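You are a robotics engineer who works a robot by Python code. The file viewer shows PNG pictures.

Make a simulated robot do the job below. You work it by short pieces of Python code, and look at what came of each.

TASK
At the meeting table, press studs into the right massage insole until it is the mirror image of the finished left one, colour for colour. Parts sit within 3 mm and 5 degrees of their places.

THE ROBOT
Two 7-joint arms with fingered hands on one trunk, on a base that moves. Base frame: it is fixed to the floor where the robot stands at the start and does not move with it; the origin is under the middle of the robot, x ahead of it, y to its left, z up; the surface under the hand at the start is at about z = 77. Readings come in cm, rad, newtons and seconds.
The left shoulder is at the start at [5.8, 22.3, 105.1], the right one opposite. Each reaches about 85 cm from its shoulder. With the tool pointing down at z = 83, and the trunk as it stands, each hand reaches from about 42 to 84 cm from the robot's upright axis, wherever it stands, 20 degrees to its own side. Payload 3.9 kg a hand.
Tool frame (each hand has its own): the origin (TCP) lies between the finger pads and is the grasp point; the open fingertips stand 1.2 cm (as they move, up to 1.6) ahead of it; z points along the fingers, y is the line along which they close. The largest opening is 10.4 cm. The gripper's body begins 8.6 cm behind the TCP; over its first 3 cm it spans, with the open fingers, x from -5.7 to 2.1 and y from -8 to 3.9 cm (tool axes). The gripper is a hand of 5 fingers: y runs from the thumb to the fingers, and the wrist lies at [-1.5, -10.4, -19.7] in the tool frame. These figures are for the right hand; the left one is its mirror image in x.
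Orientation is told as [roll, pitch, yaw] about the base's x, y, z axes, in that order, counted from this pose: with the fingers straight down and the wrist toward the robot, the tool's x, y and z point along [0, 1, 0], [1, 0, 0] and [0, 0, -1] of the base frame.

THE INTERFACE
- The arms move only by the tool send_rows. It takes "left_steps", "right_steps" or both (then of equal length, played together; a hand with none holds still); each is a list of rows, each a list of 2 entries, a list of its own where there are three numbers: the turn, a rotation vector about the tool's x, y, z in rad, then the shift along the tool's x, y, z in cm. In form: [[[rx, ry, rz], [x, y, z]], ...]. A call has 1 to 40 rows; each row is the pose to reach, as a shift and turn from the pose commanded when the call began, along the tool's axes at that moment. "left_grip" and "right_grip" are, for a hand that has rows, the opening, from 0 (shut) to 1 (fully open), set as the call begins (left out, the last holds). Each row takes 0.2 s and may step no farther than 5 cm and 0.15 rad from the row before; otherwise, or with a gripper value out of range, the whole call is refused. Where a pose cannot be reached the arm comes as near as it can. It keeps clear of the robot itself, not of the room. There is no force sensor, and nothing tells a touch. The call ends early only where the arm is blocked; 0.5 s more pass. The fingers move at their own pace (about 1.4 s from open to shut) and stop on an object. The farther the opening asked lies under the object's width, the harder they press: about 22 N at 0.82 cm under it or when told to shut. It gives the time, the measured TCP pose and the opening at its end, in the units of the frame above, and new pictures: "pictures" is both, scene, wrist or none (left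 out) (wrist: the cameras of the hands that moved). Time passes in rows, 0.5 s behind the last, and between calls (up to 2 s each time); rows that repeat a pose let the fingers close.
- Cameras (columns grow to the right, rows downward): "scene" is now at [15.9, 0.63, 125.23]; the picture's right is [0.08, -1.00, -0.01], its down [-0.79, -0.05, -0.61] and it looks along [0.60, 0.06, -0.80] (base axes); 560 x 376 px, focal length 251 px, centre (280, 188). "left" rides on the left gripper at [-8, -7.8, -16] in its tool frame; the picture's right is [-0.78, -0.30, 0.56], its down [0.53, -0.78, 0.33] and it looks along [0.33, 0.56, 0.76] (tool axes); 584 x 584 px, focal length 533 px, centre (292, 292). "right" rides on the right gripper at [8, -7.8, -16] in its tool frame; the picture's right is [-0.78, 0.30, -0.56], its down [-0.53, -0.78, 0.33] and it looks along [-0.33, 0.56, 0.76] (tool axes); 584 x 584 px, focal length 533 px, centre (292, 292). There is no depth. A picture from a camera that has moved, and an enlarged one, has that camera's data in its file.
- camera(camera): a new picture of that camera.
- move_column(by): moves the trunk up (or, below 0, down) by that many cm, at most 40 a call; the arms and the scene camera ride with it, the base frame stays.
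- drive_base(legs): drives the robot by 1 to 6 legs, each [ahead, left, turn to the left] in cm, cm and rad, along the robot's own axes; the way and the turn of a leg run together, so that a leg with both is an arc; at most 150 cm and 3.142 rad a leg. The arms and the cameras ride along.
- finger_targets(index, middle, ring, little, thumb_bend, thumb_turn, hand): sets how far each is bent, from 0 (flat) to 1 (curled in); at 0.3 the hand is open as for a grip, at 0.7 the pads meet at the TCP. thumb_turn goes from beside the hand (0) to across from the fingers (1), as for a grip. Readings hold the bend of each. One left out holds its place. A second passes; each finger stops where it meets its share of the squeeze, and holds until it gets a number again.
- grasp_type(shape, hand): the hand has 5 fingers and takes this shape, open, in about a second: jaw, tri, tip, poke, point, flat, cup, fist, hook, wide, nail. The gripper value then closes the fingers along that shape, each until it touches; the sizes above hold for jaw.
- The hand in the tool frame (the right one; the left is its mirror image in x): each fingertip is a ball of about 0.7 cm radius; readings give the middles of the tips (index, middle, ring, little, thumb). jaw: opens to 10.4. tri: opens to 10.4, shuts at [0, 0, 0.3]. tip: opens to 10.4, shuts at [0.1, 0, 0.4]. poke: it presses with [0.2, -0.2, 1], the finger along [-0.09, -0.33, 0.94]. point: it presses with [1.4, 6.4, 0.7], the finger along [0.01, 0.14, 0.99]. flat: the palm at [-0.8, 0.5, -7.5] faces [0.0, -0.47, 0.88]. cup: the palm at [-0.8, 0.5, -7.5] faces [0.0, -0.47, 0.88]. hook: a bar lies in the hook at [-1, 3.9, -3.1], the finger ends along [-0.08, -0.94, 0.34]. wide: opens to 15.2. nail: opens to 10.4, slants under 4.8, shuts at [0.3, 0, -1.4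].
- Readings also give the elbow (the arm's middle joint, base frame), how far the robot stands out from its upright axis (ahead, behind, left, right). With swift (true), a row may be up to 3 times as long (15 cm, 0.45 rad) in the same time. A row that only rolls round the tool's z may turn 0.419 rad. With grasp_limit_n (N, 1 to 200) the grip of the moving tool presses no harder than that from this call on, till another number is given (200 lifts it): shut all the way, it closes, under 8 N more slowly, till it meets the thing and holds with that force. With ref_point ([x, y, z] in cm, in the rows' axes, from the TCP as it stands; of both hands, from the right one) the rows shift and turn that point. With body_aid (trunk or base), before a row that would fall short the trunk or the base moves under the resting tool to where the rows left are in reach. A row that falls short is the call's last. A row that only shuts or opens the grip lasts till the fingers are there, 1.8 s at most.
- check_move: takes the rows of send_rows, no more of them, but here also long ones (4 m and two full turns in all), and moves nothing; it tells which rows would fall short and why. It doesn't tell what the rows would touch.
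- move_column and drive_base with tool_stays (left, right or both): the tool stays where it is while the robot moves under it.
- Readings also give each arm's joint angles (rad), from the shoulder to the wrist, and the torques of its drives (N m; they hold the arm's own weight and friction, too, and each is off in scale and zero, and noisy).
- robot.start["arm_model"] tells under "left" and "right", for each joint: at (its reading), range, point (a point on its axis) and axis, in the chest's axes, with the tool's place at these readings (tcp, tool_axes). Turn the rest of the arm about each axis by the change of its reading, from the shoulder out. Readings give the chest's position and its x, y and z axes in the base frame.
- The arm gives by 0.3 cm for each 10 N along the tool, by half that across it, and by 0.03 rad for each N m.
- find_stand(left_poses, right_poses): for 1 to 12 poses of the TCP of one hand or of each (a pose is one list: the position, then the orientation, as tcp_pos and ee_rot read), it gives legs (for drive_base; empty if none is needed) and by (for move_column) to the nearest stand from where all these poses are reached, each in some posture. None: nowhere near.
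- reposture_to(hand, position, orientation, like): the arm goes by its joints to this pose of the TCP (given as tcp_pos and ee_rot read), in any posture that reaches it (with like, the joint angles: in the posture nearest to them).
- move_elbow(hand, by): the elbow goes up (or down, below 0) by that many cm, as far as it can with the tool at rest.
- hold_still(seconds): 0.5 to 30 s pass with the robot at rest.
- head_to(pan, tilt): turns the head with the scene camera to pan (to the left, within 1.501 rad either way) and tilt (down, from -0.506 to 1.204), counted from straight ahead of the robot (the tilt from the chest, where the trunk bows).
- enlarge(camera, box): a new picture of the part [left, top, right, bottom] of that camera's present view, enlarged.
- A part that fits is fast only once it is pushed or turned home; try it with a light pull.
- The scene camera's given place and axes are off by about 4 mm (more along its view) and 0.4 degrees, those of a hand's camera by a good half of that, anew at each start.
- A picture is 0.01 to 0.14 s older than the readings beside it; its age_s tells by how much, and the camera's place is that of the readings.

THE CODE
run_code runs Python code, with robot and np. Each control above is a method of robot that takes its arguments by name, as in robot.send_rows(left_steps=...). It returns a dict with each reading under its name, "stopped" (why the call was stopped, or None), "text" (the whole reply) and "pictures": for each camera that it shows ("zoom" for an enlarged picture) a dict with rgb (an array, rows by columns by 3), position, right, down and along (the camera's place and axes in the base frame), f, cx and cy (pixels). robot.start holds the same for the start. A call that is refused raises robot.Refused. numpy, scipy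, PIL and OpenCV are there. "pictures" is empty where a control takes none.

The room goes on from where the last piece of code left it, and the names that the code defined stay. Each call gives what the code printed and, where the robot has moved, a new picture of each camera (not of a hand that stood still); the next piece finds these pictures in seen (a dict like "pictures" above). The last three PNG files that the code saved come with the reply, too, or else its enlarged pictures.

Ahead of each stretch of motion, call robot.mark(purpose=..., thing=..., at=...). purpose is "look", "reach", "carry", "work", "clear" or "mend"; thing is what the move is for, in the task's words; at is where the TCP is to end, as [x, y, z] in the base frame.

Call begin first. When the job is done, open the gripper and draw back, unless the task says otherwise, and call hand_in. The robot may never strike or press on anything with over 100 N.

Request:
begin()

```text
The code runs in /workdir/runs/start0.
time_s: 0.0
left_tcp_pos: [56.42, 21.63, 107.31]
left_ee_rot: [0.001, 0.003, 0.001]
left_gripper_width: 10.34
left_shape: jaw
left_bend: [0.3, 0.3, 0.3, 0.3, 0.3, 0.97]
left_fingertips: [[-0.58, 5.79, 0.28], [1.06, 5.89, 0.35], [2.75, 6.07, -0.06], [4.36, 5.75, -1.89], [-0.08, -5.89, 0.13]]
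left_joint angles: [1.634, 0.552, -0.627, 1.649, 0.918, -2.011, 0.639]
left_joint torques: [14.96, 1.24, 3.34, 0.82, -0.38, 0.95, 0.18]
left_elbow: [34.49, 38.45, 103.6]
right_tcp_pos: [40.77, -15.44, 102.97]
right_ee_rot: [-0.001, 0.001, -0.002]
right_gripper_width: 10.36
right_shape: jaw
right_bend: [0.3, 0.3, 0.3, 0.3, 0.3, 0.97]
right_fingertips: [[0.6, 5.8, 0.34], [-1.1, 5.9, 0.35], [-2.8, 5.95, 0.02], [-4.32, 5.72, -1.98], [0.02, -5.84, 0.2]]
right_joint angles: [1.958, 0.815, -1.105, 2.258, 1.433, -1.864, 1.356]
right_joint torques: [12.51, -0.77, 4.06, -2.29, -0.65, -0.02, -0.13]
right_elbow: [28.49, -44.94, 110.97]
trunk travel left (down, up): [-17.5, 21.6]
robot x, y, heading: [0.45, 0.0, 0.003]
stands out: [64.1, 42.3, 46.4, 52.3]
chest position: [2.06, -0.09, 105.73]
chest axes: [[0.9857, 0.0, -0.1686], [0.0, 1.0, 0.0], [0.1686, 0.0, 0.9857]]
head pan, tilt: [0.077, 0.75]
at 0 s; pictures: scene, right, left
```

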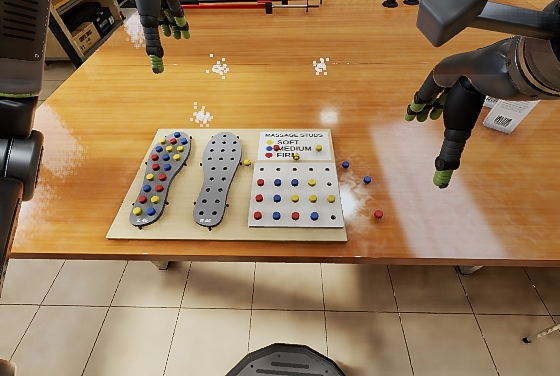

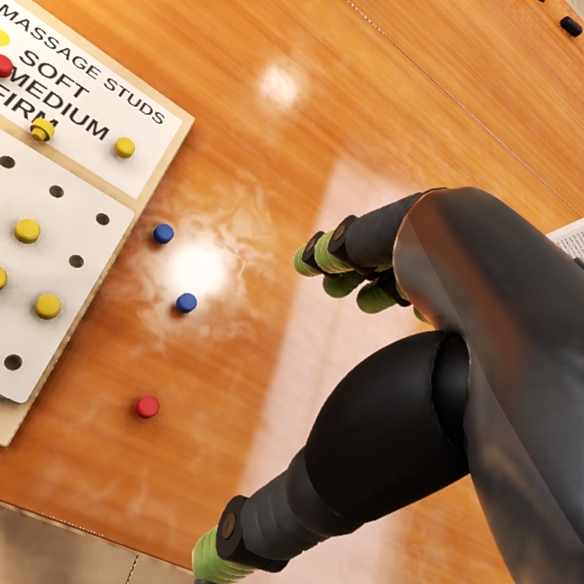

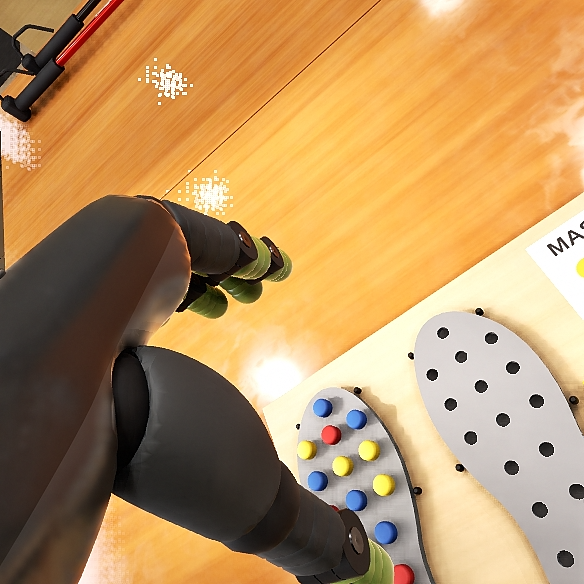

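```python
import numpy as np
from PIL import Image
print(robot.start.keys())
for k,v in robot.start['pictures'].items():
    print(k,{a:b for a,b in v.items() if a!='rgb'})
z1=robot.enlarge(camera='scene',box=[100,120,260,250])
z2=robot.enlarge(camera='scene',box=[235,120,395,250])
for z in (z1,z2):
    p=z['pictures']['zoom']; print(p['rgb'].shape,{a:b for a,b in p.items() if a!='rgb'})
print(robot.start['arm_model'])
```

```text
dict_keys(['stopped', 'text', 'time_s', 'left_tcp_pos', 'left_ee_rot', 'left_gripper_width', 'left_shape', 'left_bend', 'left_fingertips', 'left_joint angles', 'left_joint torques', 'left_elbow', 'right_tcp_pos', 'right_ee_rot', 'right_gripper_width', 'right_shape', 'right_bend', 'right_fingertips', 'right_joint angles', 'right_joint torques', 'right_elbow', 'trunk travel left (down, up)', 'robot x, y, heading', 'stands out', 'chest position', 'chest axes', 'head pan, tilt', 'pictures', 'arm_model'])
scene {'position': array([ 15.9 ,   0.63, 125.23]), 'right': array([ 0.0751, -0.9971, -0.0129]), 'down': array([-0.7935, -0.0519, -0.6063]), 'along': array([ 0.6039,  0.0557, -0.7951]), 'f': 250.7, 'cx': 280.0, 'cy': 188.0, 'age_s': 0.044}
right {'position': array([ 33.02,  -7.32, 118.91]), 'right': array([ 0.2964, -0.7762,  0.5566]), 'down': array([-0.7784, -0.5339, -0.3301]), 'along': array([ 0.5534, -0.3354, -0.7625]), 'f': 532.8, 'cx': 292.0, 'cy': 292.0, 'age_s': 0.027}
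left {'position': array([ 48.7 ,  13.61, 123.35]), 'right': array([-0.2957, -0.777 , -0.5557]), 'down': array([-0.7779,  0.5334, -0.3321]), 'along': array([ 0.5544,  0.3341, -0.7622]), 'f': 532.8, 'cx': 292.0, 'cy': 292.0, 'age_s': 0.04}
(376, 560, 3) {'position': array([ 15.9 ,   0.63, 125.23]), 'right': array([ 0.0751, -0.9971, -0.0129]), 'down': array([-0.7935, -0.0519, -0.6063]), 'along': array([ 0.6039,  0.0557, -0.7951]), 'f': 725.2, 'cx': 569.2, 'cy': 196.7, 'age_s': 0.044}
(376, 560, 3) {'position': array([ 15.9 ,   0.63, 125.23]), 'right': array([ 0.0751, -0.9971, -0.0129]), 'down': array([-0.7935, -0.0519, -0.6063]), 'along': array([ 0.6039,  0.0557, -0.7951]), 'f': 725.2, 'cx': 178.8, 'cy': 196.7, 'age_s': 0.044}
{'left': {'at': [1.6331, 0.55152, -0.6271, 1.64881, 0.91717, -2.01044, 0.63827], 'range': [[-1.15192, 2.96706], [-0.40143, 2.56563], [-2.56563, 2.56563], [0.03491, 2.51327], [-2.86234, 2.86234], [-2.00713, 2.00713], [-3.00197, 3.00197]], 'point': [[3.77, 15.36, 0.03], [3.77, 22.31, 0.03], [12.12, 27.46, 0.57], [32.12, 38.48, 3.49], [35.67, 34.23, 11.67], [39.53, 23.14, 28.55], [43.54, 23.14, 24.79]], 'axis': [[0.0, -1.0, 0.0], [-0.0644, 0.0, 0.9979], [-0.8499, -0.5241, -0.0549], [0.4613, -0.6896, -0.5582], [-0.1878, 0.539, -0.8211], [-0.408, -0.8032, -0.434], [-0.7286, 0.0, 0.685]], 'slides': [False, False, False, False, False, False, False], 'tcp': [53.17, 21.64, 10.89], 'tool_axes': [[-0.0001, 1.0, -0.0001], [0.9855, 0.0001, 0.1696], [0.1696, -0.0001, -0.9855]]}, 'right': {'at': [1.95826, 0.81472, -1.10532, 2.25846, 1.43379, -1.86384, 1.35682], 'range': [[-1.15192, 2.96706], [-0.40143, 2.56563], [-2.56563, 2.56563], [0.03491, 2.51327], [-2.86234, 2.86234], [-2.00713, 2.00713], [-3.00197, 3.00197]], 'point': [[3.77, -15.35, 0.04], [3.77, -22.3, 0.04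], [10.01, -29.45, 2.6], [25.42, -44.91, 9.9], [26.27, -36.2, 14.49], [24.84, -16.97, 21.61], [28.85, -16.97, 17.85]], 'axis': [[0.0, -1.0, 0.0], [0.3798, 0.0, -0.9251], [0.6346, -0.7276, 0.2606], [-0.6416, -0.3079, 0.7026], [-0.0697, 0.9355, 0.3463], [0.6691, -0.2136, 0.7118], [0.7285, -0.0008, -0.6851]], 'slides': [False, False, False, False, False, False, False], 'tcp': [38.48, -15.48, 3.95], 'tool_axes': [[0.0014, 1.0, 0.0004], [0.9855, -0.0015, 0.1695], [0.1695, 0.0001, -0.9855]]}}
at 0 s; pictures: 002_zoom.png, 003_zoom.png
```

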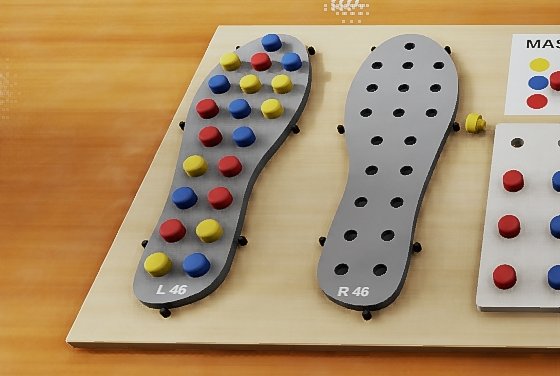

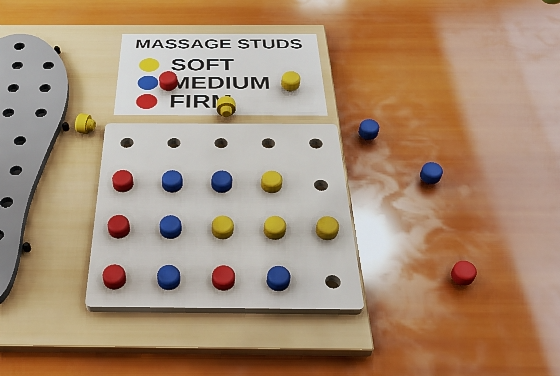

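```python
Z={}
Z['r1']=robot.enlarge(camera='right',box=[0,40,150,190])['pictures']['zoom']
Z['r2']=robot.enlarge(camera='right',box=[100,200,250,430])['pictures']['zoom']
Z['s1']=robot.enlarge(camera='scene',box=[235,130,328,192])['pictures']['zoom']
```

```text
at 0 s; pictures: 004_zoom.png, 005_zoom.png, 006_zoom.png
```

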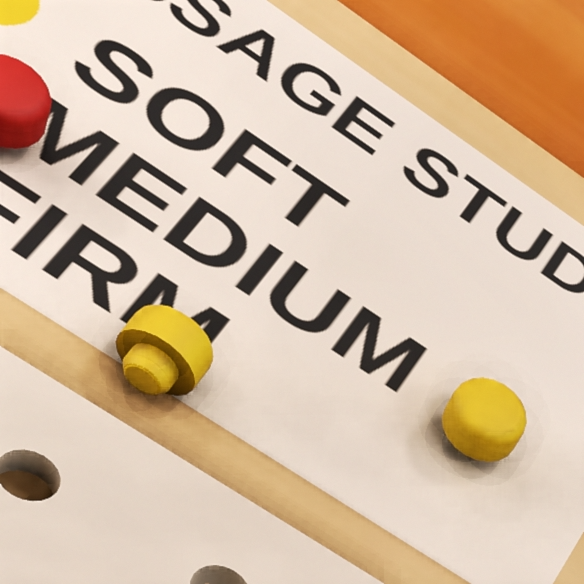

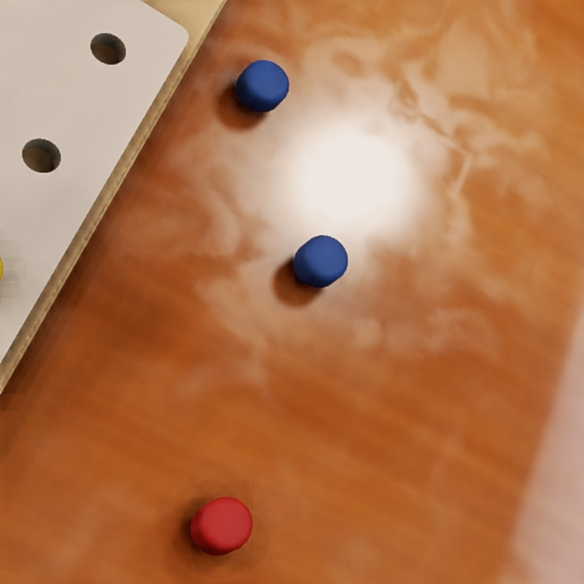

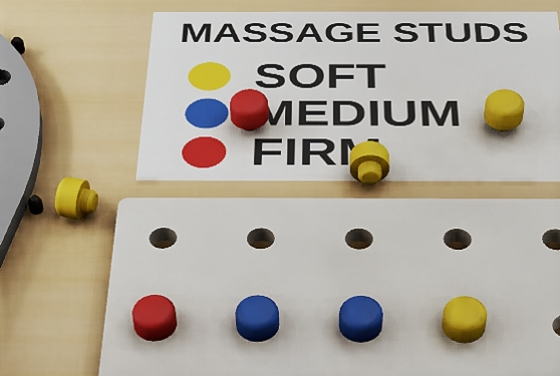

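```python
import cv2, pickle
from scipy.spatial.transform import Rotation as Rot
def ray(c,u,v):
    d=np.array(c['along'])+np.array(c['right'])*(u-c['cx'])/c['f']+np.array(c['down'])*(v-c['cy'])/c['f']
    return d/np.linalg.norm(d)
def onz(c,u,v,z):
    d=ray(c,u,v);p=np.array(c['position']);return p+d*(z-p[2])/d[2]
def proj(c,P):
    q=np.asarray(P,float)-np.array(c['position']);w=q@np.array(c['along'])
    return np.stack([c['cx']+c['f']*(q@np.array(c['right']))/w,c['cy']+c['f']*(q@np.array(c['down']))/w],-1)
def tri(obs):
    A=np.zeros((3,3));b=np.zeros(3)
    for c,u,v in obs:
        d=ray(c,u,v);M=np.eye(3)-np.outer(d,d);A+=M;b+=M@np.array(c['position'])
    P=np.linalg.solve(A,b)
    return P,[np.linalg.norm(np.cross(P-np.array(c['position']),ray(c,u,v))) for c,u,v in obs]
def mosaic(cam,box,S=6):
    W,H=(560,376) if cam=='scene' else (584,584)
    base=robot.camera(camera=cam)['pictures'][cam]
    tw,th=W/S,H/S
    x0,y0,x1,y1=box
    out=np.zeros((int((y1-y0)*S),int((x1-x0)*S),3),np.uint8)
    c=dict(base);c['f']=base['f']*S;c['cx']=(base['cx']-x0)*S;c['cy']=(base['cy']-y0)*S
    nx=int(np.ceil((x1-x0)/(tw-4)));ny=int(np.ceil((y1-y0)/(th-4)))
    for j in range(ny):
        for i in range(nx):
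            l=min(max(x0-1+i*(tw-4),0),W-tw);t=min(max(y0-1+j*(th-4),0),H-th)
            p=robot.enlarge(camera=cam,box=[float(l),float(t),float(l+tw),float(t+th)])['pictures']['zoom']
            s=c['f']/p['f']
            M=np.array([[s,0,c['cx']-s*p['cx']+0.5*s-0.5],[0,s,c['cy']-s*p['cy']+0.5*s-0.5]])
            w=cv2.warpAffine(p['rgb'],M,(out.shape[1],out.shape[0]),flags=cv2.INTER_LINEAR,borderMode=cv2.BORDER_REPLICATE)
            m=cv2.warpAffine(np.ones(p['rgb'].shape[:2],np.uint8),M,(out.shape[1],out.shape[0]),flags=cv2.INTER_NEAREST)>0
            out[m]=w[m]
    c['rgb']=out
    return c
S0=mosaic('scene',[100,120,396,250])
Image.fromarray(S0['rgb']).save('S0.png')
L0=mosaic('left',[260,270,584,584],S=4)
Image.fromarray(L0['rgb']).save('L0.png')
R0=mosaic('right',[0,0,220,460],S=4)
Image.fromarray(R0['rgb']).save('R0.png')
```

```text
at 0 s; pictures: S0.png, L0.png, R0.png
```

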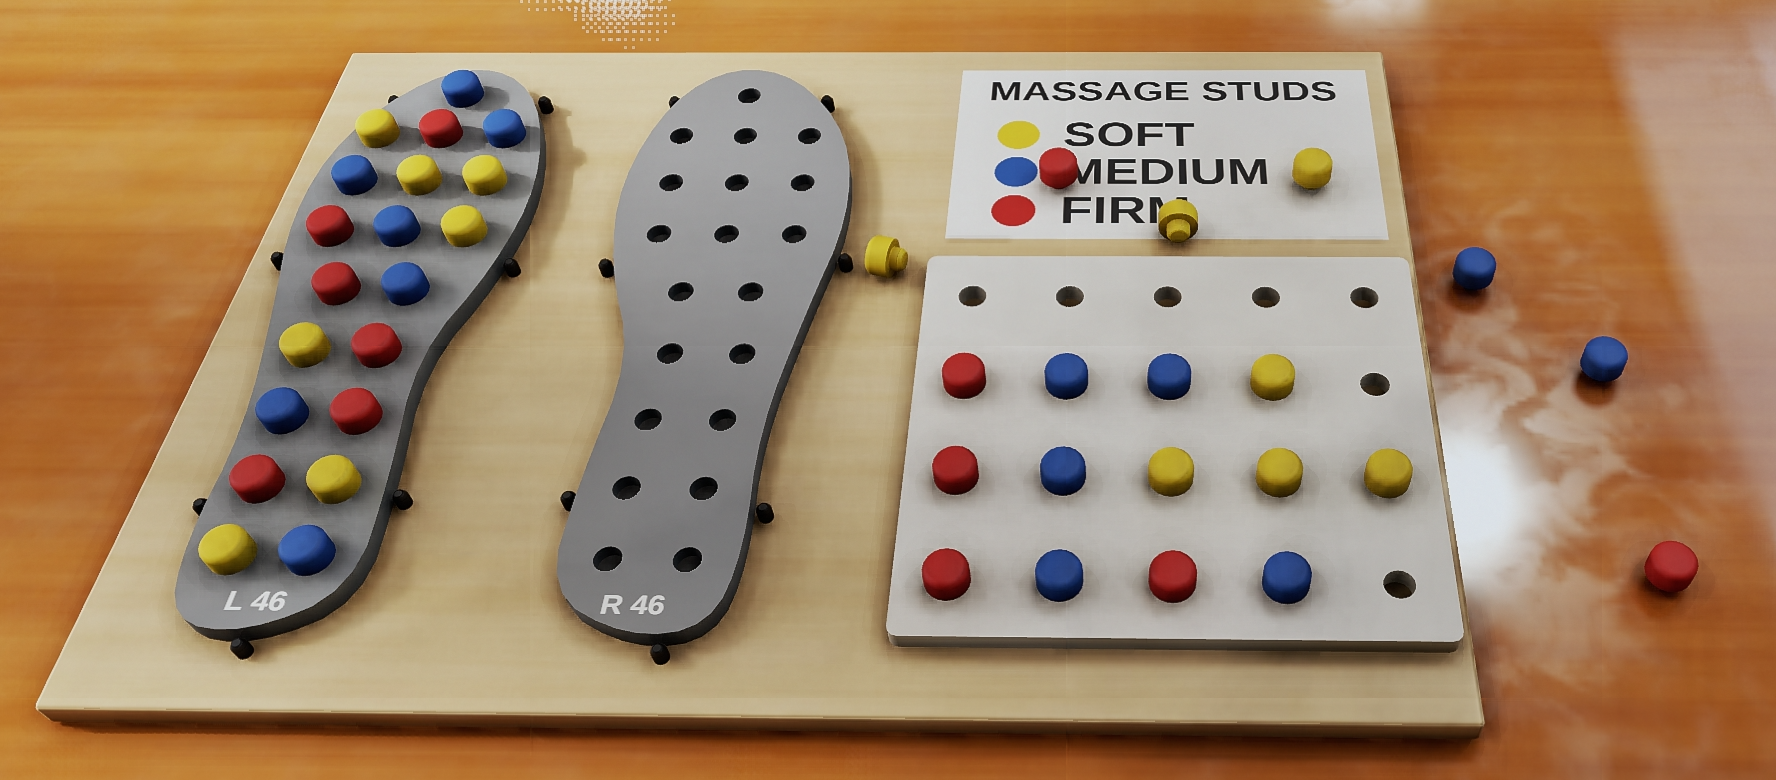

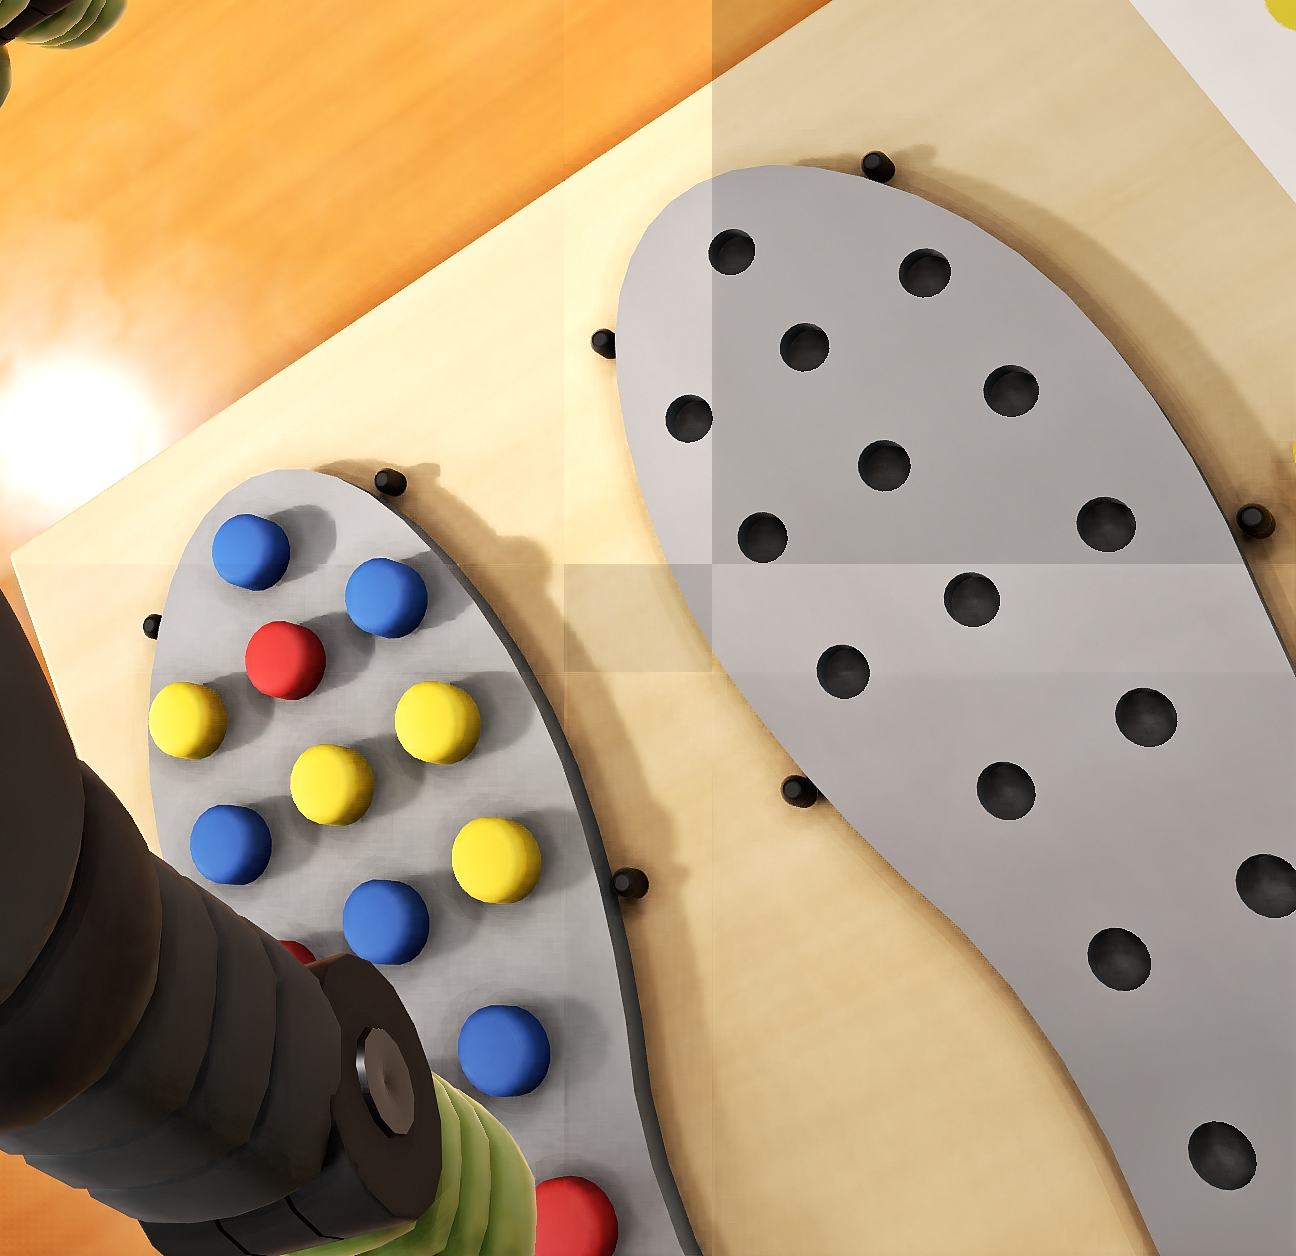

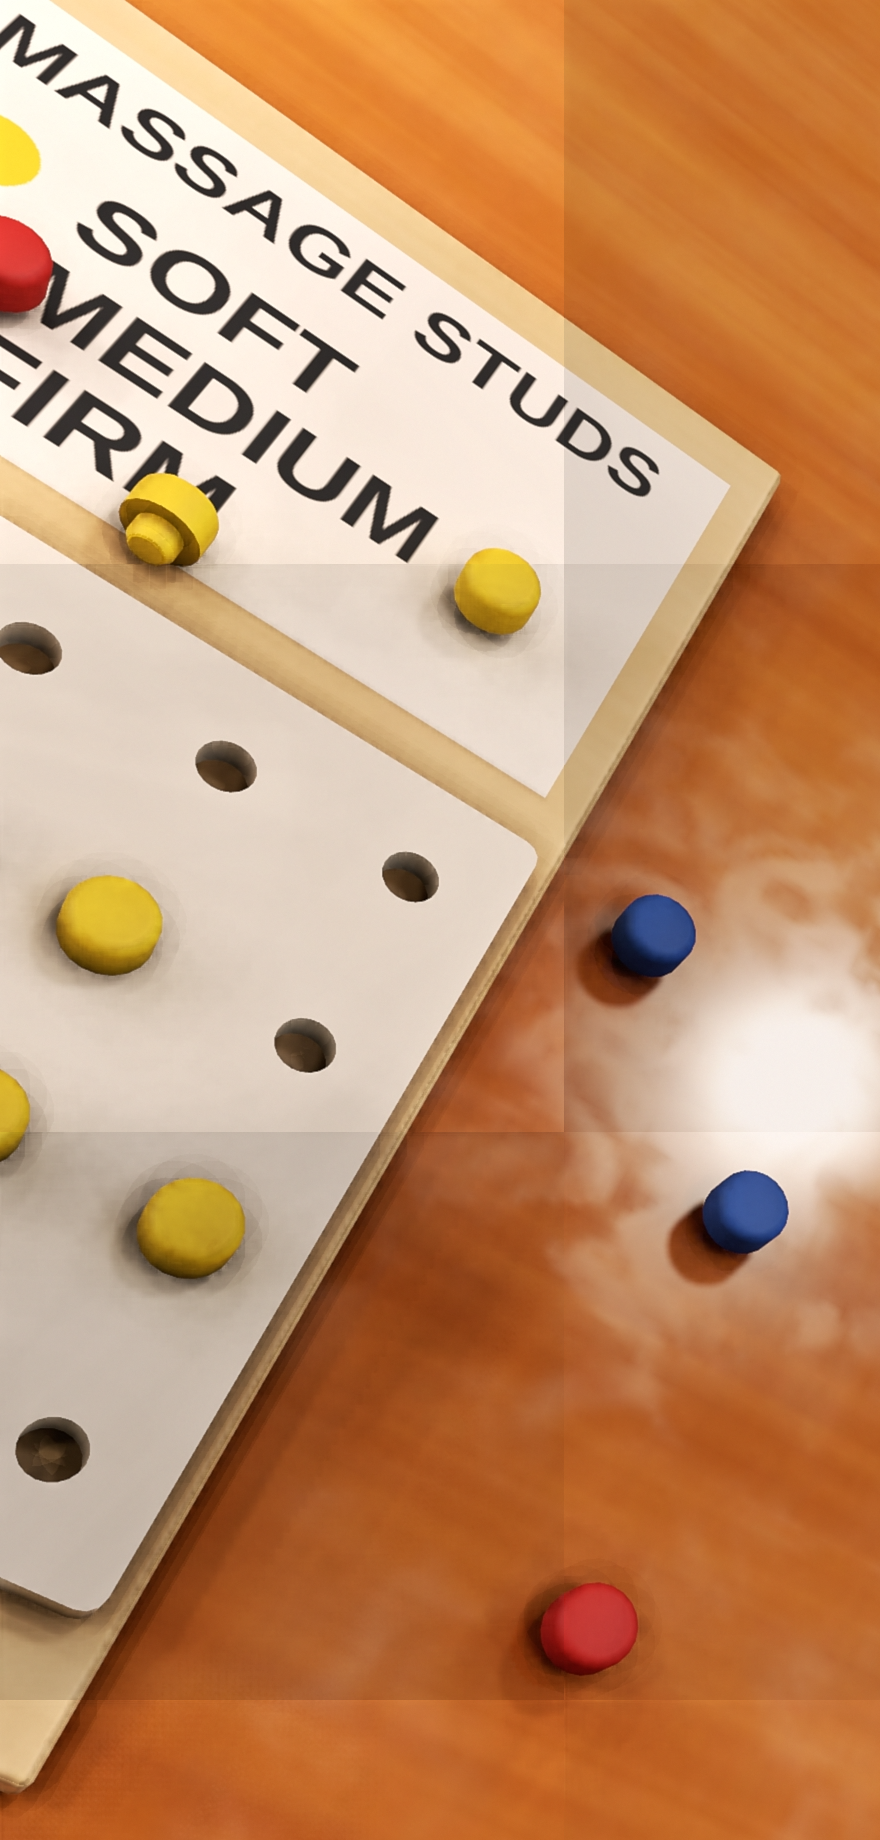

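```python
def fit_hole(c,u,v,r,show=None):
    g=c['rgb'].astype(float).mean(2)
    from scipy.ndimage import map_coordinates, gaussian_filter1d
    pts=[]
    for it in range(2):
        pts=[]
        for a in np.linspace(0,2*np.pi,72,endpoint=False):
            rr=np.arange(0.4*r,1.7*r,0.25)
            p=map_coordinates(g,[v-0.5+rr*np.sin(a),u-0.5+rr*np.cos(a)],order=1,mode='nearest')
            d=gaussian_filter1d(p,3,order=1)
            # outermost strong rise
            thr=0.45*d.max()
            idx=[i for i in range(1,len(d)-1) if d[i]>=d[i-1] and d[i]>d[i+1] and d[i]>thr]
            if not idx: continue
            i=idx[-1]
            pts.append([u+rr[i]*np.cos(a),v+rr[i]*np.sin(a)])
        pts=np.array(pts,np.float32)
        keep=np.ones(len(pts),bool)
        for k in range(4):
            e=cv2.fitEllipse(pts[keep])
            th=np.radians(e[2]);q=pts-np.array(e[0])
            x=q@[np.cos(th),np.sin(th)]/(e[1][0]/2);y=q@[-np.sin(th),np.cos(th)]/(e[1][1]/2)
            res=(np.hypot(x,y)-1)*r
            keep=np.abs(res)<max(0.5,2*np.std(res[keep]))
        u,v=e[0]
    return np.array([u,v]),e,pts[keep]
HS=[(749,96),(681,136),(745,136),(809,136),(671,183),(736,183),(802,183),(658,234),(726,234),(794,234),(680,292),(750,292),(669,353),(742,354),(648,419),(722,420),(626,488),(703,488),(607,559),(687,559)]
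HL={0:(732,252),1:(689,418),2:(804,347),3:(925,272),4:(762,537),5:(884,465),6:(1011,390),7:(843,671),8:(972,599),9:(1106,524),10:(1006,791),11:(1146,717),12:(1119,959),14:(1222,1155)}
hs=[fit_hole(S0,u,v,11.5) for u,v in HS]
hl={k:fit_hole(L0,u,v,27) for k,(u,v) in HL.items()}
for k in hl:
    P,r=tri([(S0,*hs[k][0]),(L0,*hl[k][0])]);print(k,P.round(2),np.round(r,2),np.round(hs[k][1][1],1),np.round(hl[k][1][1],1))
RS={(0,0):(972,296),(0,1):(1069,296),(0,2):(1167,297),(0,3):(1265,297),(0,4):(1364,297),(1,4):(1374,384),(3,4):(1399,584)}
RR={(0,2):(30,648),(0,3):(226,766),(0,4):(410,877),(1,4):(305,1045),(3,4):(52,1449)}
rs={k:fit_hole(S0,u,v,12.5) for k,(u,v) in RS.items()}
rr={k:fit_hole(R0,u,v,29) for k,(u,v) in RR.items()}
for k in rr:
    P,r=tri([(S0,*rs[k][0]),(R0,*rr[k][0])]);print(k,P.round(2),np.round(r,2),np.round(rs[k][1][1],1),np.round(rr[k][1][1],1))
for nm,a,b in [('board corner',(1381,53),(779,474)),('card corner',(1365,70),(730,487)),('card corner2',(1388,240),(546,797))]:
    print(nm,tri([(S0,*a),(R0,*b)]))
print('board corner L',tri([(S0,353,54),(L0,11,556)]))
```

```text
0 [68.09 20.69 78.92] [0.22 0.22] [14.3 22.8] [44.6 48.2]
1 [65.25 23.22 78.9 ] [0.23 0.23] [15.2 23.3] [46.6 48.4]
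2 [65.38 20.31 78.93] [0.23 0.23] [15.5 23.1] [47.7 49.9]
3 [65.51 17.39 78.96] [0.23 0.23] [15.6 23. ] [48.5 52.4]
4 [62.23 22.96 78.94] [0.24 0.24] [16.2 24. ] [49.5 51. ]
5 [62.36 20.05 78.97] [0.24 0.24] [16.1 23.9] [51.1 52.5]
6 [62.49 17.14 79.  ] [0.24 0.24] [16.2 23.7] [51.9 55.4]
7 [59.11 22.73 78.98] [0.25 0.25] [16.9 24.8] [52.  55.1]
8 [59.25 19.83 78.99] [0.25 0.25] [17.2 24.8] [53.7 57.1]
9 [59.38 16.92 79.02] [0.25 0.25] [17.3 24.6] [54.4 59.9]
10 [55.87 21.01 79.02] [0.26 0.26] [18.2 25.8] [55.3 61.7]
11 [56.01 18.1  79.04] [0.26 0.26] [18.3 25.6] [56.9 64.1]
12 [52.57 20.66 79.04] [0.27 0.27] [19.3 26.7] [58.  68.2]
14 [49.26 20.72 79.06] [0.28 0.28] [20.4 28. ] [60.7 75.4]
(0, 2) [55.96  0.83 80.27] [0.16 0.16] [20.6 27.5] [50.  68.5]
(0, 3) [56.03 -3.05 80.45] [0.16 0.16] [20.6 27.9] [48.6 63.5]
(0, 4) [56.1  -6.89 80.61] [0.16 0.16] [20.5 28. ] [47.2 59.1]
(1, 4) [51.85 -7.11 80.51] [0.2 0.2] [22.4 29.6] [52.8 62.8]
(3, 4) [43.28 -7.54 80.3 ] [0.26 0.26] [27.1 33.2] [65.1 74.5]
board corner (array([71.52278618, -8.38939633, 80.13566113]), [np.float64(0.07487441301166117), np.float64(0.07487441301163951)])
card corner (array([70.14412323, -7.61507652, 80.22890935]), [np.float64(0.0434806932524165), np.float64(0.04348069325240246)])
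card corner2 (array([60.08153178, -8.14848833, 79.78924654]), [np.float64(0.14075290528057244), np.float64(0.14075290528058526)])
board corner L (array([71.40623072, 41.35416717, 77.71170242]), [np.float64(0.24355708002317103), np.float64(0.2435570800231703)])
at 0 s; pictures: none, as the robot has not moved
```

```python
from scipy.optimize import least_squares
def corr(c,d):
    # d: 3 shift (camera axes), 3 turn (camera axes)
    R=np.array([c['right'],c['down'],c['along']]).T
    U,_,Vt=np.linalg.svd(R);R=U@Vt
    R2=R@Rot.from_rotvec(d[3:6]).as_matrix()
    o=dict(c);o['position']=np.array(c['position'])+R@d[:3];o['right'],o['down'],o['along']=R2.T
    return o
obs=[] # (camname, cam, pointname, uv, sigma)
for k in range(20): obs.append(('scene',S0,('h',k),hs[k][0],0.4))
for k in hl: obs.append(('left',L0,('h',k),hl[k][0],0.5))
for k in rs: obs.append(('scene',S0,('r',k),rs[k][0],0.5))
for k in rr: obs.append(('right',R0,('r',k),rr[k][0],0.7))
for nm,a,b in [('FR',(1381,53),(779,474)),('c1',(1365,70),(730,487)),('c2',(1388,240),(546,797))]:
    obs.append(('scene',S0,('b',nm),np.array(a),1.5));obs.append(('right',R0,('b',nm),np.array(b),2))
obs.append(('scene',S0,('b','FL'),np.array([353,54]),1.5));obs.append(('left',L0,('b','FL'),np.array([11,556]),2))
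bn=['FR','c1','c2','FL']
def unpack(x):
    D={'scene':x[0:6],'left':x[6:12],'right':x[12:18]}
    zi,zr,zb=x[18:21];r0=x[21:23];a,px,py=x[23:26]
    P={}
    for k in range(20):P[('h',k)]=np.r_[x[26+2*k:28+2*k],zi]
    for i,n in enumerate(bn):P[('b',n)]=np.r_[x[66+2*i:68+2*i],zb]
    ex=np.array([np.cos(a),np.sin(a)]);ey=np.array([-np.sin(a),np.cos(a)])
    for i in range(4):
        for j in range(5):P[('r',(i,j))]=np.r_[r0-ex*px*i-ey*py*j,zr]
    return D,P
def resid(x):
    D,P=unpack(x);r=[]
    for cn,c,pn,uv,s in obs: r+=list((proj(corr(c,D[cn]),P[pn])-uv)/s)
    for cn,sp,sr in [('scene',[.3,.3,.5],0.3),('left',[.17,.17,.25],0.17),('right',[.17,.17,.25],0.17)]:
        r+=list(D[cn][:3]/sp)+list(D[cn][3:]/np.radians(sr))
    return np.array(r)
x0=np.r_[np.zeros(18),79,79,78,56,8.7,0.04,4.3,4,np.concatenate([onz(S0,*hs[k][0],79)[:2] for k in range(20)]),72,-8,70,-7,60,-8,71,41]
sol=least_squares(resid,x0);X=sol.x
D,P=unpack(X);cov=np.linalg.inv(sol.jac.T@sol.jac)
print(sol.cost,len(sol.fun));print({k:(v[:3].round(2),np.degrees(v[3:]).round(2)) for k,v in D.items()})
print(X[18:26].round(3),np.sqrt(np.diag(cov))[18:28].round(3))
for k in P:
    if k[0]!='r':print(k,P[k].round(2))
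crops=[S0['rgb'][222:292,850:920],S0['rgb'][185:255,1143:1213],S0['rgb'][135:205,1277:1347],S0['rgb'][540:610,1137:1207],S0['rgb'][515:585,272:342],S0['rgb'][535:605,1636:1706]]
cr=[cv2.resize(c,None,fx=7,fy=7,interpolation=cv2.INTER_CUBIC) for c in crops]
Image.fromarray(np.vstack([np.hstack(cr[:3]),np.hstack(cr[3:])])).save('c.png')
```

```text
4.655075752392781 126
{'scene': (array([-0.39,  0.03,  0.17]), array([ 0.12, -0.13,  0.51])), 'left': (array([ 0.08, -0.05,  0.12]), array([ 0.02,  0.02, -0.03])), 'right': (array([ 0.08,  0.03, -0.16]), array([ 0.13, -0.03, -0.12]))}
[7.9508e+01 7.9386e+01 7.8543e+01 5.6272e+01 9.1370e+00 4.6000e-02
 4.4580e+00 3.9630e+00] [0.437 0.507 0.495 0.314 0.168 0.002 0.05  0.045 0.347 0.234]
('h', 0) [67.8  20.7  79.51]
('h', 1) [65.   23.2  79.51]
('h', 2) [65.14 20.33 79.51]
('h', 3) [65.27 17.46 79.51]
('h', 4) [62.04 22.96 79.51]
('h', 5) [62.18 20.1  79.51]
('h', 6) [62.31 17.23 79.51]
('h', 7) [58.98 22.76 79.51]
('h', 8) [59.11 19.89 79.51]
('h', 9) [59.25 17.02 79.51]
('h', 10) [55.79 21.07 79.51]
('h', 11) [55.92 18.2  79.51]
('h', 12) [52.53 20.74 79.51]
('h', 13) [52.66 17.87 79.51]
('h', 14) [49.26 20.82 79.51]
('h', 15) [49.39 17.95 79.51]
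('h', 16) [46.09 20.84 79.51]
('h', 17) [46.22 17.97 79.51]
('h', 18) [43.02 20.74 79.51]
('h', 19) [43.15 17.87 79.51]
('b', 'FR') [73.31 -8.3  78.54]
('b', 'c1') [71.96 -7.51 78.54]
('b', 'c2') [61.11 -8.   78.54]
('b', 'FL') [71.   40.96 78.54]
at 0 s; pictures: c.png
```

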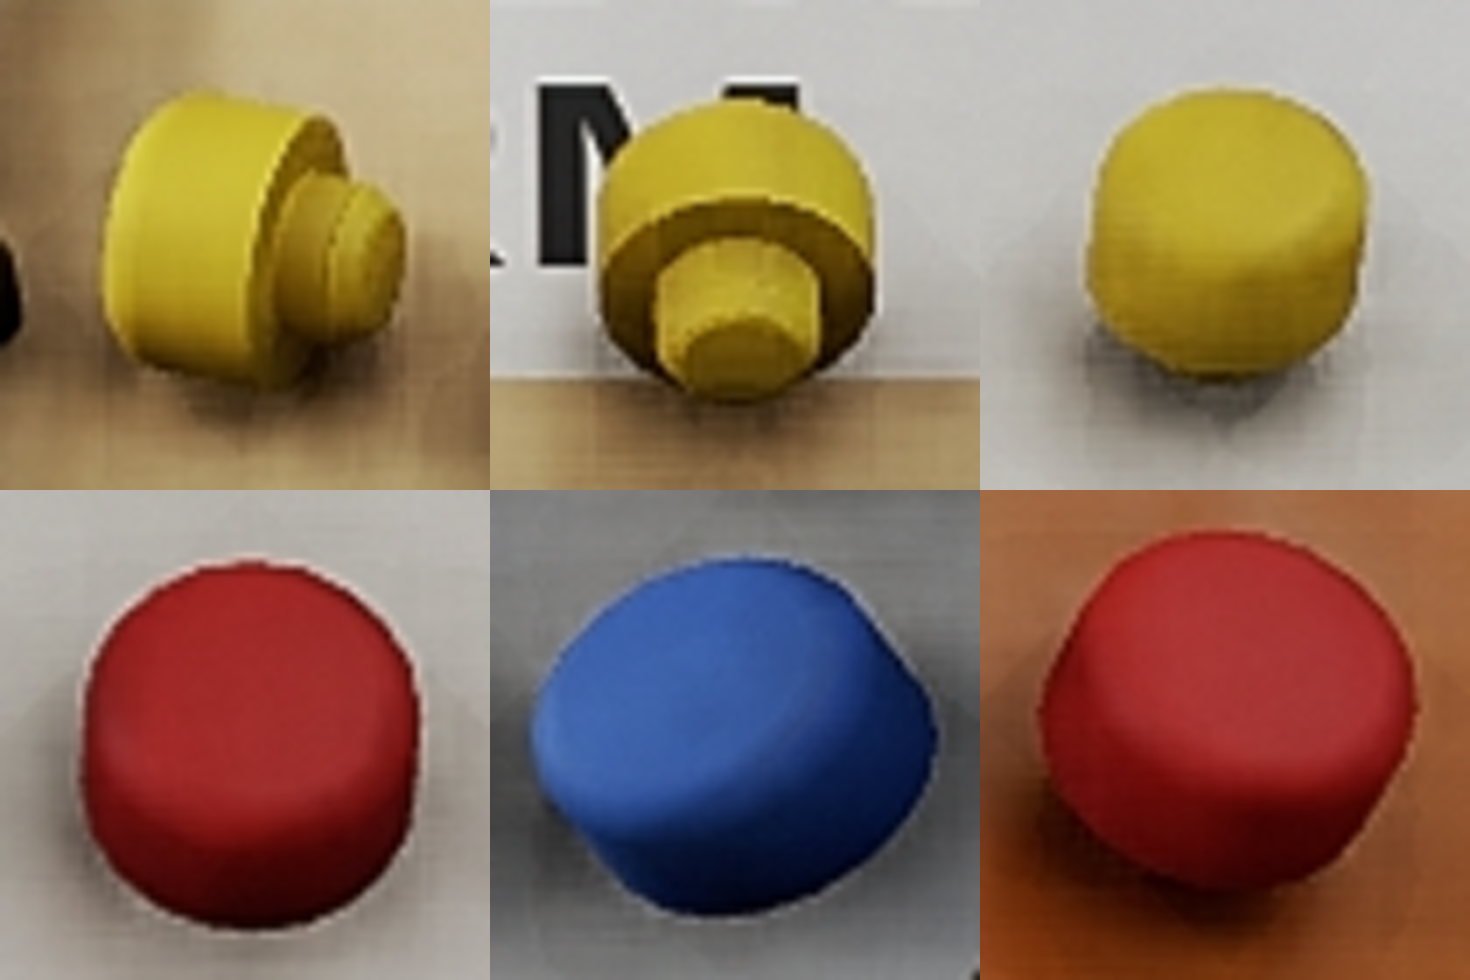

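```python
from scipy.spatial import ConvexHull
def resid2(x):
    return np.r_[resid(x),(x[24]-4.5)/0.01,(x[25]-4.0)/0.01]
sol=least_squares(resid2,X);X=sol.x;D,P=unpack(X);print(sol.cost,X[18:26].round(3),np.linalg.norm(P[('h',1)]-P[('h',2)]))
Sc=corr(S0,D['scene']);Lc=corr(L0,D['left']);Rc=corr(R0,D['right'])
def cmask(rgb,col):
    f=rgb.astype(float)+1;r,g,b=f[...,0],f[...,1],f[...,2]
    if col=='r':return (g/r<0.42)&(b/r<0.45)&(g-b<0.12*r)&(r>35)
    if col=='b':return (b/r>1.35)&(b>25)
    if col=='y':return (b/g<0.45)&(g/r>0.70)&(r>50)
def contour(c,u,v,col,rad):
    x0,y0=max(int(u-rad),0),max(int(v-rad),0)
    sub=c['rgb'][y0:int(v+rad),x0:int(u+rad)]
    m=cmask(cv2.GaussianBlur(sub,(0,0),0.7),col).astype(np.uint8)
    m=cv2.morphologyEx(m,cv2.MORPH_CLOSE,np.ones((3,3)));m=cv2.morphologyEx(m,cv2.MORPH_OPEN,np.ones((3,3)))
    n,lab,st,cen=cv2.connectedComponentsWithStats(m)
    cand=[i for i in range(1,n) if st[i,4]>0.15*st[1:,4].max()]
    i=min(cand,key=lambda i:np.hypot(*(cen[i]-[u-x0,v-y0])))
    mm=cv2.resize((lab==i).astype(np.float32),None,fx=2,fy=2,interpolation=cv2.INTER_LINEAR)>0.5
    cs,_=cv2.findContours(mm.astype(np.uint8),cv2.RETR_EXTERNAL,cv2.CHAIN_APPROX_NONE)
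    q=max(cs,key=len)[:,0,:].astype(float)
    q=(q+0.5)/2+[x0,y0]
    return q[::max(1,len(q)//120)]
AN=np.linspace(0,2*np.pi,64,endpoint=False)
def rings(p,ax,lst):
    ax=ax/np.linalg.norm(ax);a=np.cross(ax,[0.31,0.77,0.2]);a/=np.linalg.norm(a);b=np.cross(ax,a)
    return np.concatenate([p+ax*h+r*(np.outer(np.cos(AN),a)+np.outer(np.sin(AN),b)) for r,h in lst])
def parts(p,ax,sh):
    Rh,Hh,ch,rs_,ls,cs_=sh
    return [rings(p,ax,[(Rh,0),(Rh,Hh-ch),(Rh-ch,Hh)]),rings(p,ax,[(rs_,0),(rs_,-ls+cs_*1.5),(rs_-cs_,-ls)])]
def sdist(c,pts,p,ax,sh):
    ds=[]
    for q in parts(p,ax,sh):
        h=ConvexHull(proj(c,q));ds.append((pts@h.equations[:,:2].T+h.equations[:,2]).max(1))
    return np.minimum(*ds)
def sph(az,el): return np.array([np.cos(el)*np.cos(az),np.cos(el)*np.sin(az),np.sin(el)])
items=[('ly1',Sc,885,257,'y',40),('ly2',Sc,1178,220,'y',40),('ly2',Rc,168,520,'y',70),('a',Sc,1172,576,'r',40),('b',Sc,306,549,'b',40),('c',Sc,256,478,'r',40),('d',Rc,109,925,'y',75),('e',Lc,504,1050,'b',70),('f',Sc,1058,575,'b',40)]
cts=[contour(c,u,v,col,r) for n,c,u,v,col,r in items]
zi,zr,zb=X[18:21]
def mk(x):
    sh=x[:6];o={'ly1':(x[6:9],sph(*x[9:11])),'ly2':(x[11:14],sph(*x[14:16]))}
    for i,(n,z) in enumerate([('a',zr),('b',zi),('c',zi),('d',zr),('e',zi),('f',zr)]):o[n]=(np.r_[x[16+2*i:18+2*i],z],np.array([0,0,1.]))
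    return sh,o
def rs2(x):
    sh,o=mk(x)
    return np.r_[np.concatenate([sdist(it[1],ct,*o[it[0]],sh) for it,ct in zip(items,cts)]),(x[8]-zb-0.85)*10]
x0=np.r_[0.85,0.9,0.15,0.48,0.7,0.12,onz(Sc,890,257,zb+.85),1.6,0,onz(Sc,1178,224,zb+.85),0,0,np.concatenate([onz(it[1],it[2],it[3],zi+0.45)[:2] for it in items[3:]])]
s=least_squares(rs2,x0,loss='soft_l1',f_scale=0.5);sh,o=mk(s.x);print(sh.round(3),np.std(s.fun));print(o, s.x[9:11],s.x[14:16],zb)
def draw(c,p,ax,sh,ct=None,size=330,rad=None):
    uv=proj(c,p+ax*0.2);rad=rad or 1.6*c['f']/np.dot(p-c['position'],c['along']);k=size/(2*rad)
    M=np.array([[k,0,-(uv[0]-rad-0.5)*k-0.5],[0,k,-(uv[1]-rad-0.5)*k-0.5]])
    im=cv2.warpAffine(c['rgb'],M,(size,size),flags=cv2.INTER_CUBIC)
    for q in parts(p,ax,sh):
        w=(proj(c,q)-uv+rad)*k-0.5;h=ConvexHull(w);cv2.polylines(im,[np.round(w[h.vertices]*16).astype(np.int32)],True,(0,255,0),1,cv2.LINE_AA,4)
    if ct is not None:
        for w in (ct-uv+rad)*k:cv2.circle(im,(int(w[0]),int(w[1])),1,(255,0,255),-1)
    return im
ims=[draw(it[1],*o[it[0]],sh,ct) for it,ct in zip(items,cts)]
Image.fromarray(np.vstack([np.hstack(ims[i:i+3]) for i in (0,3,6)])).save('c.png')
```

```text
5.0016665126433555 [7.9228e+01 7.8988e+01 7.8190e+01 5.6494e+01 9.2130e+00 4.6000e-02
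 4.4990e+00 4.0000e+00] 2.8887042715955404
[0.835 1.012 0.347 0.466 0.665 0.15 ] 2.286016990027934
{'ly1': (array([58.42505222, 12.87298596, 79.02064347]), array([-0.00311016,  0.96935185,  0.24565693])), 'ly2': (array([61.20411655,  0.9461339 , 78.7168014 ]), array([0.81059455, 0.06655168, 0.58181384])), 'a': (array([43.41798114,  0.59978345, 78.98838952]), array([0., 0., 1.])), 'b': (array([42.60430632, 31.74385603, 79.2276064 ]), array([0., 0., 1.])), 'c': (array([45.56860136, 34.80202601, 79.2276064 ]), array([0., 0., 1.])), 'd': (array([52.59080929, -2.97083939, 78.98838952]), array([0., 0., 1.])), 'e': (array([55.38483191, 32.54845384, 79.2276064 ]), array([0., 0., 1.])), 'f': (array([43.24848245,  4.60181425, 78.98838952]), array([0., 0., 1.]))} [1.57400481 0.24819733] [0.08191857 0.62095708] 78.1903209592098
at 0 s; pictures: c.png
```

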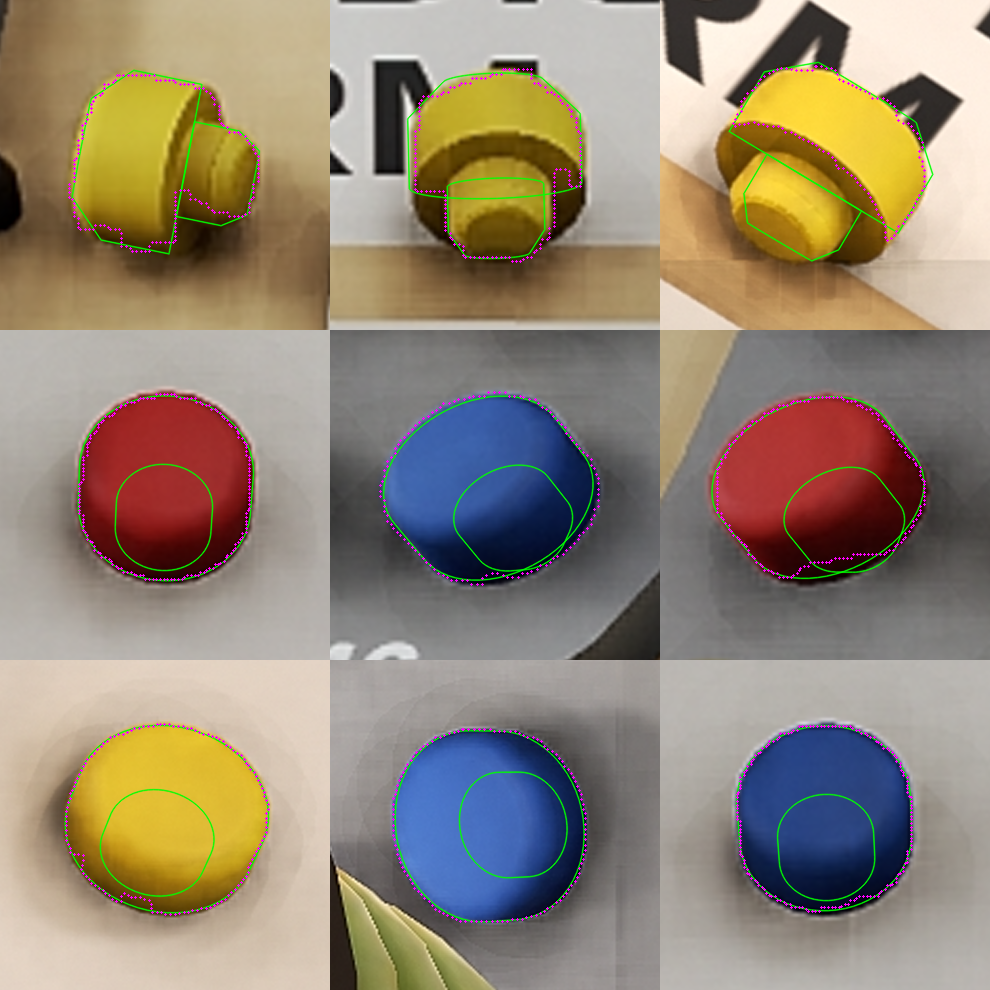

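```python
def cmask(rgb,col):
    f=rgb.astype(float)+1;r,g,b=f[...,0],f[...,1],f[...,2]
    if col=='r':return (g/r<0.5)&(b/r<0.5)&(g-b<0.12*r)&(r>22)
    if col=='b':return (b/r>1.45)&(b>20)
    if col=='y':return (b/g<0.42)&(g/r>0.55)&(r>30)
cts=[contour(c,u,v,col,r) for n,c,u,v,col,r in items]
cts[0]=np.array([(200,92),(160,108),(125,160),(106,240),(106,310),(135,362),(200,376),(265,388),(260,100),(320,113),(342,135),(360,182),(398,205),(406,245),(395,305),(360,338),(330,343)])/7+[850,222]
def rs2(x):
    sh,o=mk(x)
    return np.r_[np.concatenate([sdist(it[1],ct,*o[it[0]],sh)*(3 if i==0 else 1) for i,(it,ct) in enumerate(zip(items,cts))]),(x[8]-zb-x[0])*100,(x[13]-zb-x[0])*20]
s=least_squares(rs2,x0,loss='soft_l1',f_scale=0.5);sh,o=mk(s.x);print(sh.round(3),np.std(s.fun));print(o['ly1'],o['ly2'], s.x[9:11],s.x[14:16],zb)
ims=[draw(it[1],*o[it[0]],sh,ct) for it,ct in zip(items,cts)]
Image.fromarray(np.vstack([np.hstack(ims[i:i+3]) for i in (0,3,6)])).save('c.png')
# hole diameters
for nm,c,dd,z in [('insole',Lc,hl,zi),('rack',Rc,rr,zr)]:
    print(nm,[round(2*np.mean(np.linalg.norm(np.array([onz(c,*q,z) for q in v[2]])-onz(c,*v[0],z),axis=1)),3) for v in dd.values()])
```

```text
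[0.825 0.96  0.209 0.49  0.598 0.12 ] 0.7441728409132526
(array([58.42642324, 12.84522021, 79.01557493]), array([0.1832481 , 0.98235222, 0.0374732 ])) (array([60.83939428,  0.89951591, 79.00233571]), array([0.99636472, 0.08507903, 0.004347  ])) [1.38637582 0.03748198] [0.08518282 0.00434701] 78.1903209592098
insole [np.float64(1.041), np.float64(1.042), np.float64(1.04), np.float64(1.043), np.float64(1.042), np.float64(1.041), np.float64(1.045), np.float64(1.042), np.float64(1.045), np.float64(1.042), np.float64(1.043), np.float64(1.043), np.float64(1.044), np.float64(1.044)]
rack [np.float64(1.136), np.float64(1.134), np.float64(1.134), np.float64(1.136), np.float64(1.139)]
at 0 s; pictures: c.png
```

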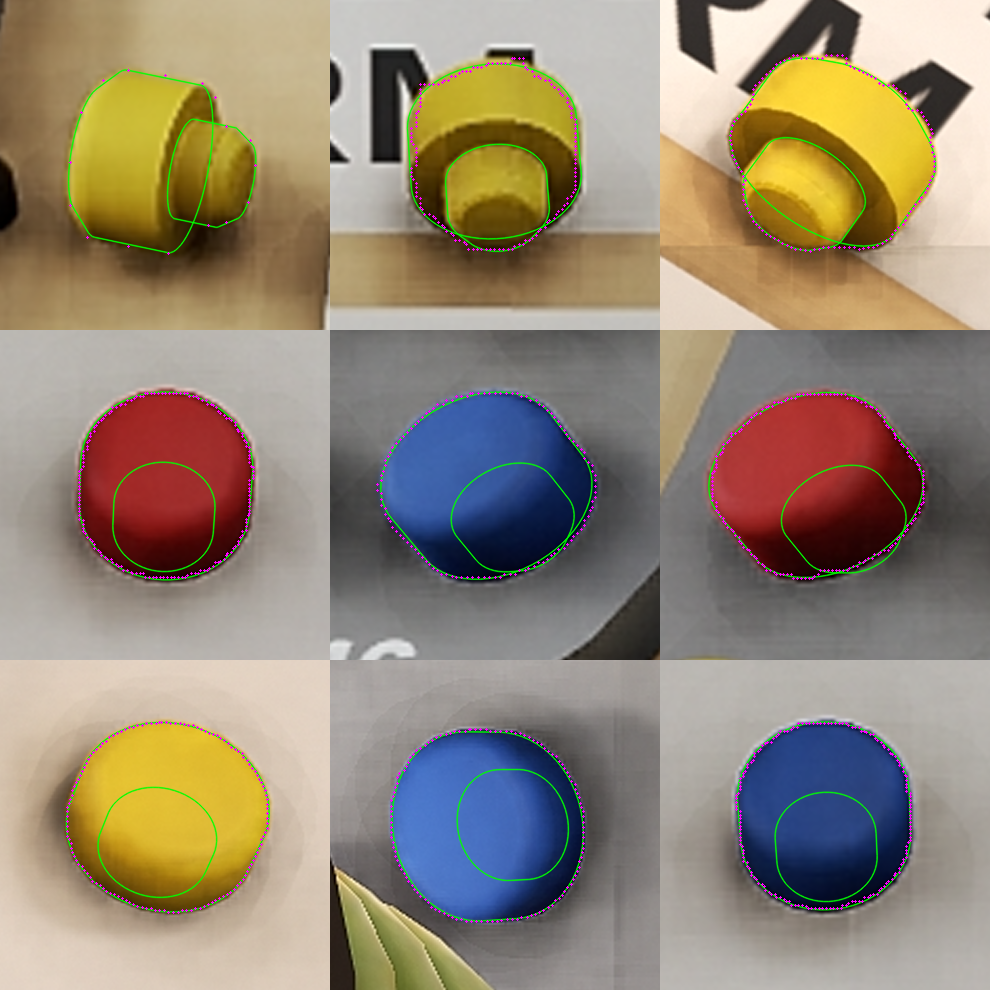

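```python
SH=np.array([0.83,0.96,0.21,0.49,0.6,0.12])
R00=np.array([[0,1,0],[1,0,0],[0,0,-1.]]).T
def Rof(rpy): return Rot.from_euler('xyz',rpy).as_matrix()@R00
def rpyof(R): return Rot.from_matrix(R@R00.T).as_euler('xyz')
def pose(r,h='left'): return np.array(r[h+'_tcp_pos'],float),Rof(r[h+'_ee_rot'])
TARGET='BBRYYYBYBRBRRYRBYRBY'
print({c:TARGET.count(c) for c in 'BRY'})
robot.mark(purpose='reach',thing='blue stud in the rack',at=[43.2,4.6,80.2])
r=robot.grasp_type(shape='tip',hand='left');print(r['text'])
last=r
```

```text
{'B': 7, 'R': 6, 'Y': 7}
time_s: 0.9
left_tcp_pos: [56.42, 21.62, 107.3]
left_ee_rot: [0.001, 0.003, 0.001]
left_gripper_width: 10.33
left_shape: tip
left_bend: [0.31, 0.9, 0.92, 0.92, 0.3, 0.97]
left_fingertips: [[-0.14, 5.79, 0.23], [0.92, -0.28, -4.2], [2.46, -0.76, -4.96], [3.59, -0.86, -5.49], [-0.08, -5.89, 0.13]]
left_joint angles: [1.634, 0.552, -0.628, 1.648, 0.916, -2.011, 0.639]
left_joint torques: [15.27, 0.83, 3.58, 0.46, -0.34, 0.98, 0.11]
left_elbow: [34.49, 38.45, 103.6]
right_tcp_pos: [40.78, -15.46, 102.96]
right_ee_rot: [-0.001, 0.001, -0.002]
right_gripper_width: 10.36
right_shape: jaw
right_bend: [0.3, 0.3, 0.3, 0.3, 0.3, 0.97]
right_fingertips: [[0.6, 5.8, 0.34], [-1.1, 5.9, 0.35], [-2.8, 5.95, 0.02], [-4.32, 5.72, -1.98], [0.02, -5.84, 0.2]]
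right_joint angles: [1.958, 0.815, -1.105, 2.257, 1.435, -1.864, 1.356]
right_joint torques: [12.12, -0.61, 3.73, -1.94, -0.65, -0.02, -0.07]
right_elbow: [28.49, -44.94, 110.97]
trunk travel left (down, up): [-17.5, 21.6]
robot x, y, heading: [0.45, 0.0, 0.003]
stands out: [63.2, 42.3, 46.4, 52.3]
chest position: [2.06, -0.1, 105.73]
chest axes: [[0.9857, 0.0, -0.1686], [0.0, 1.0, 0.0001], [0.1686, -0.0001, 0.9857]]
head pan, tilt: [0.077, 0.75]
at 1 s; pictures: scene
```

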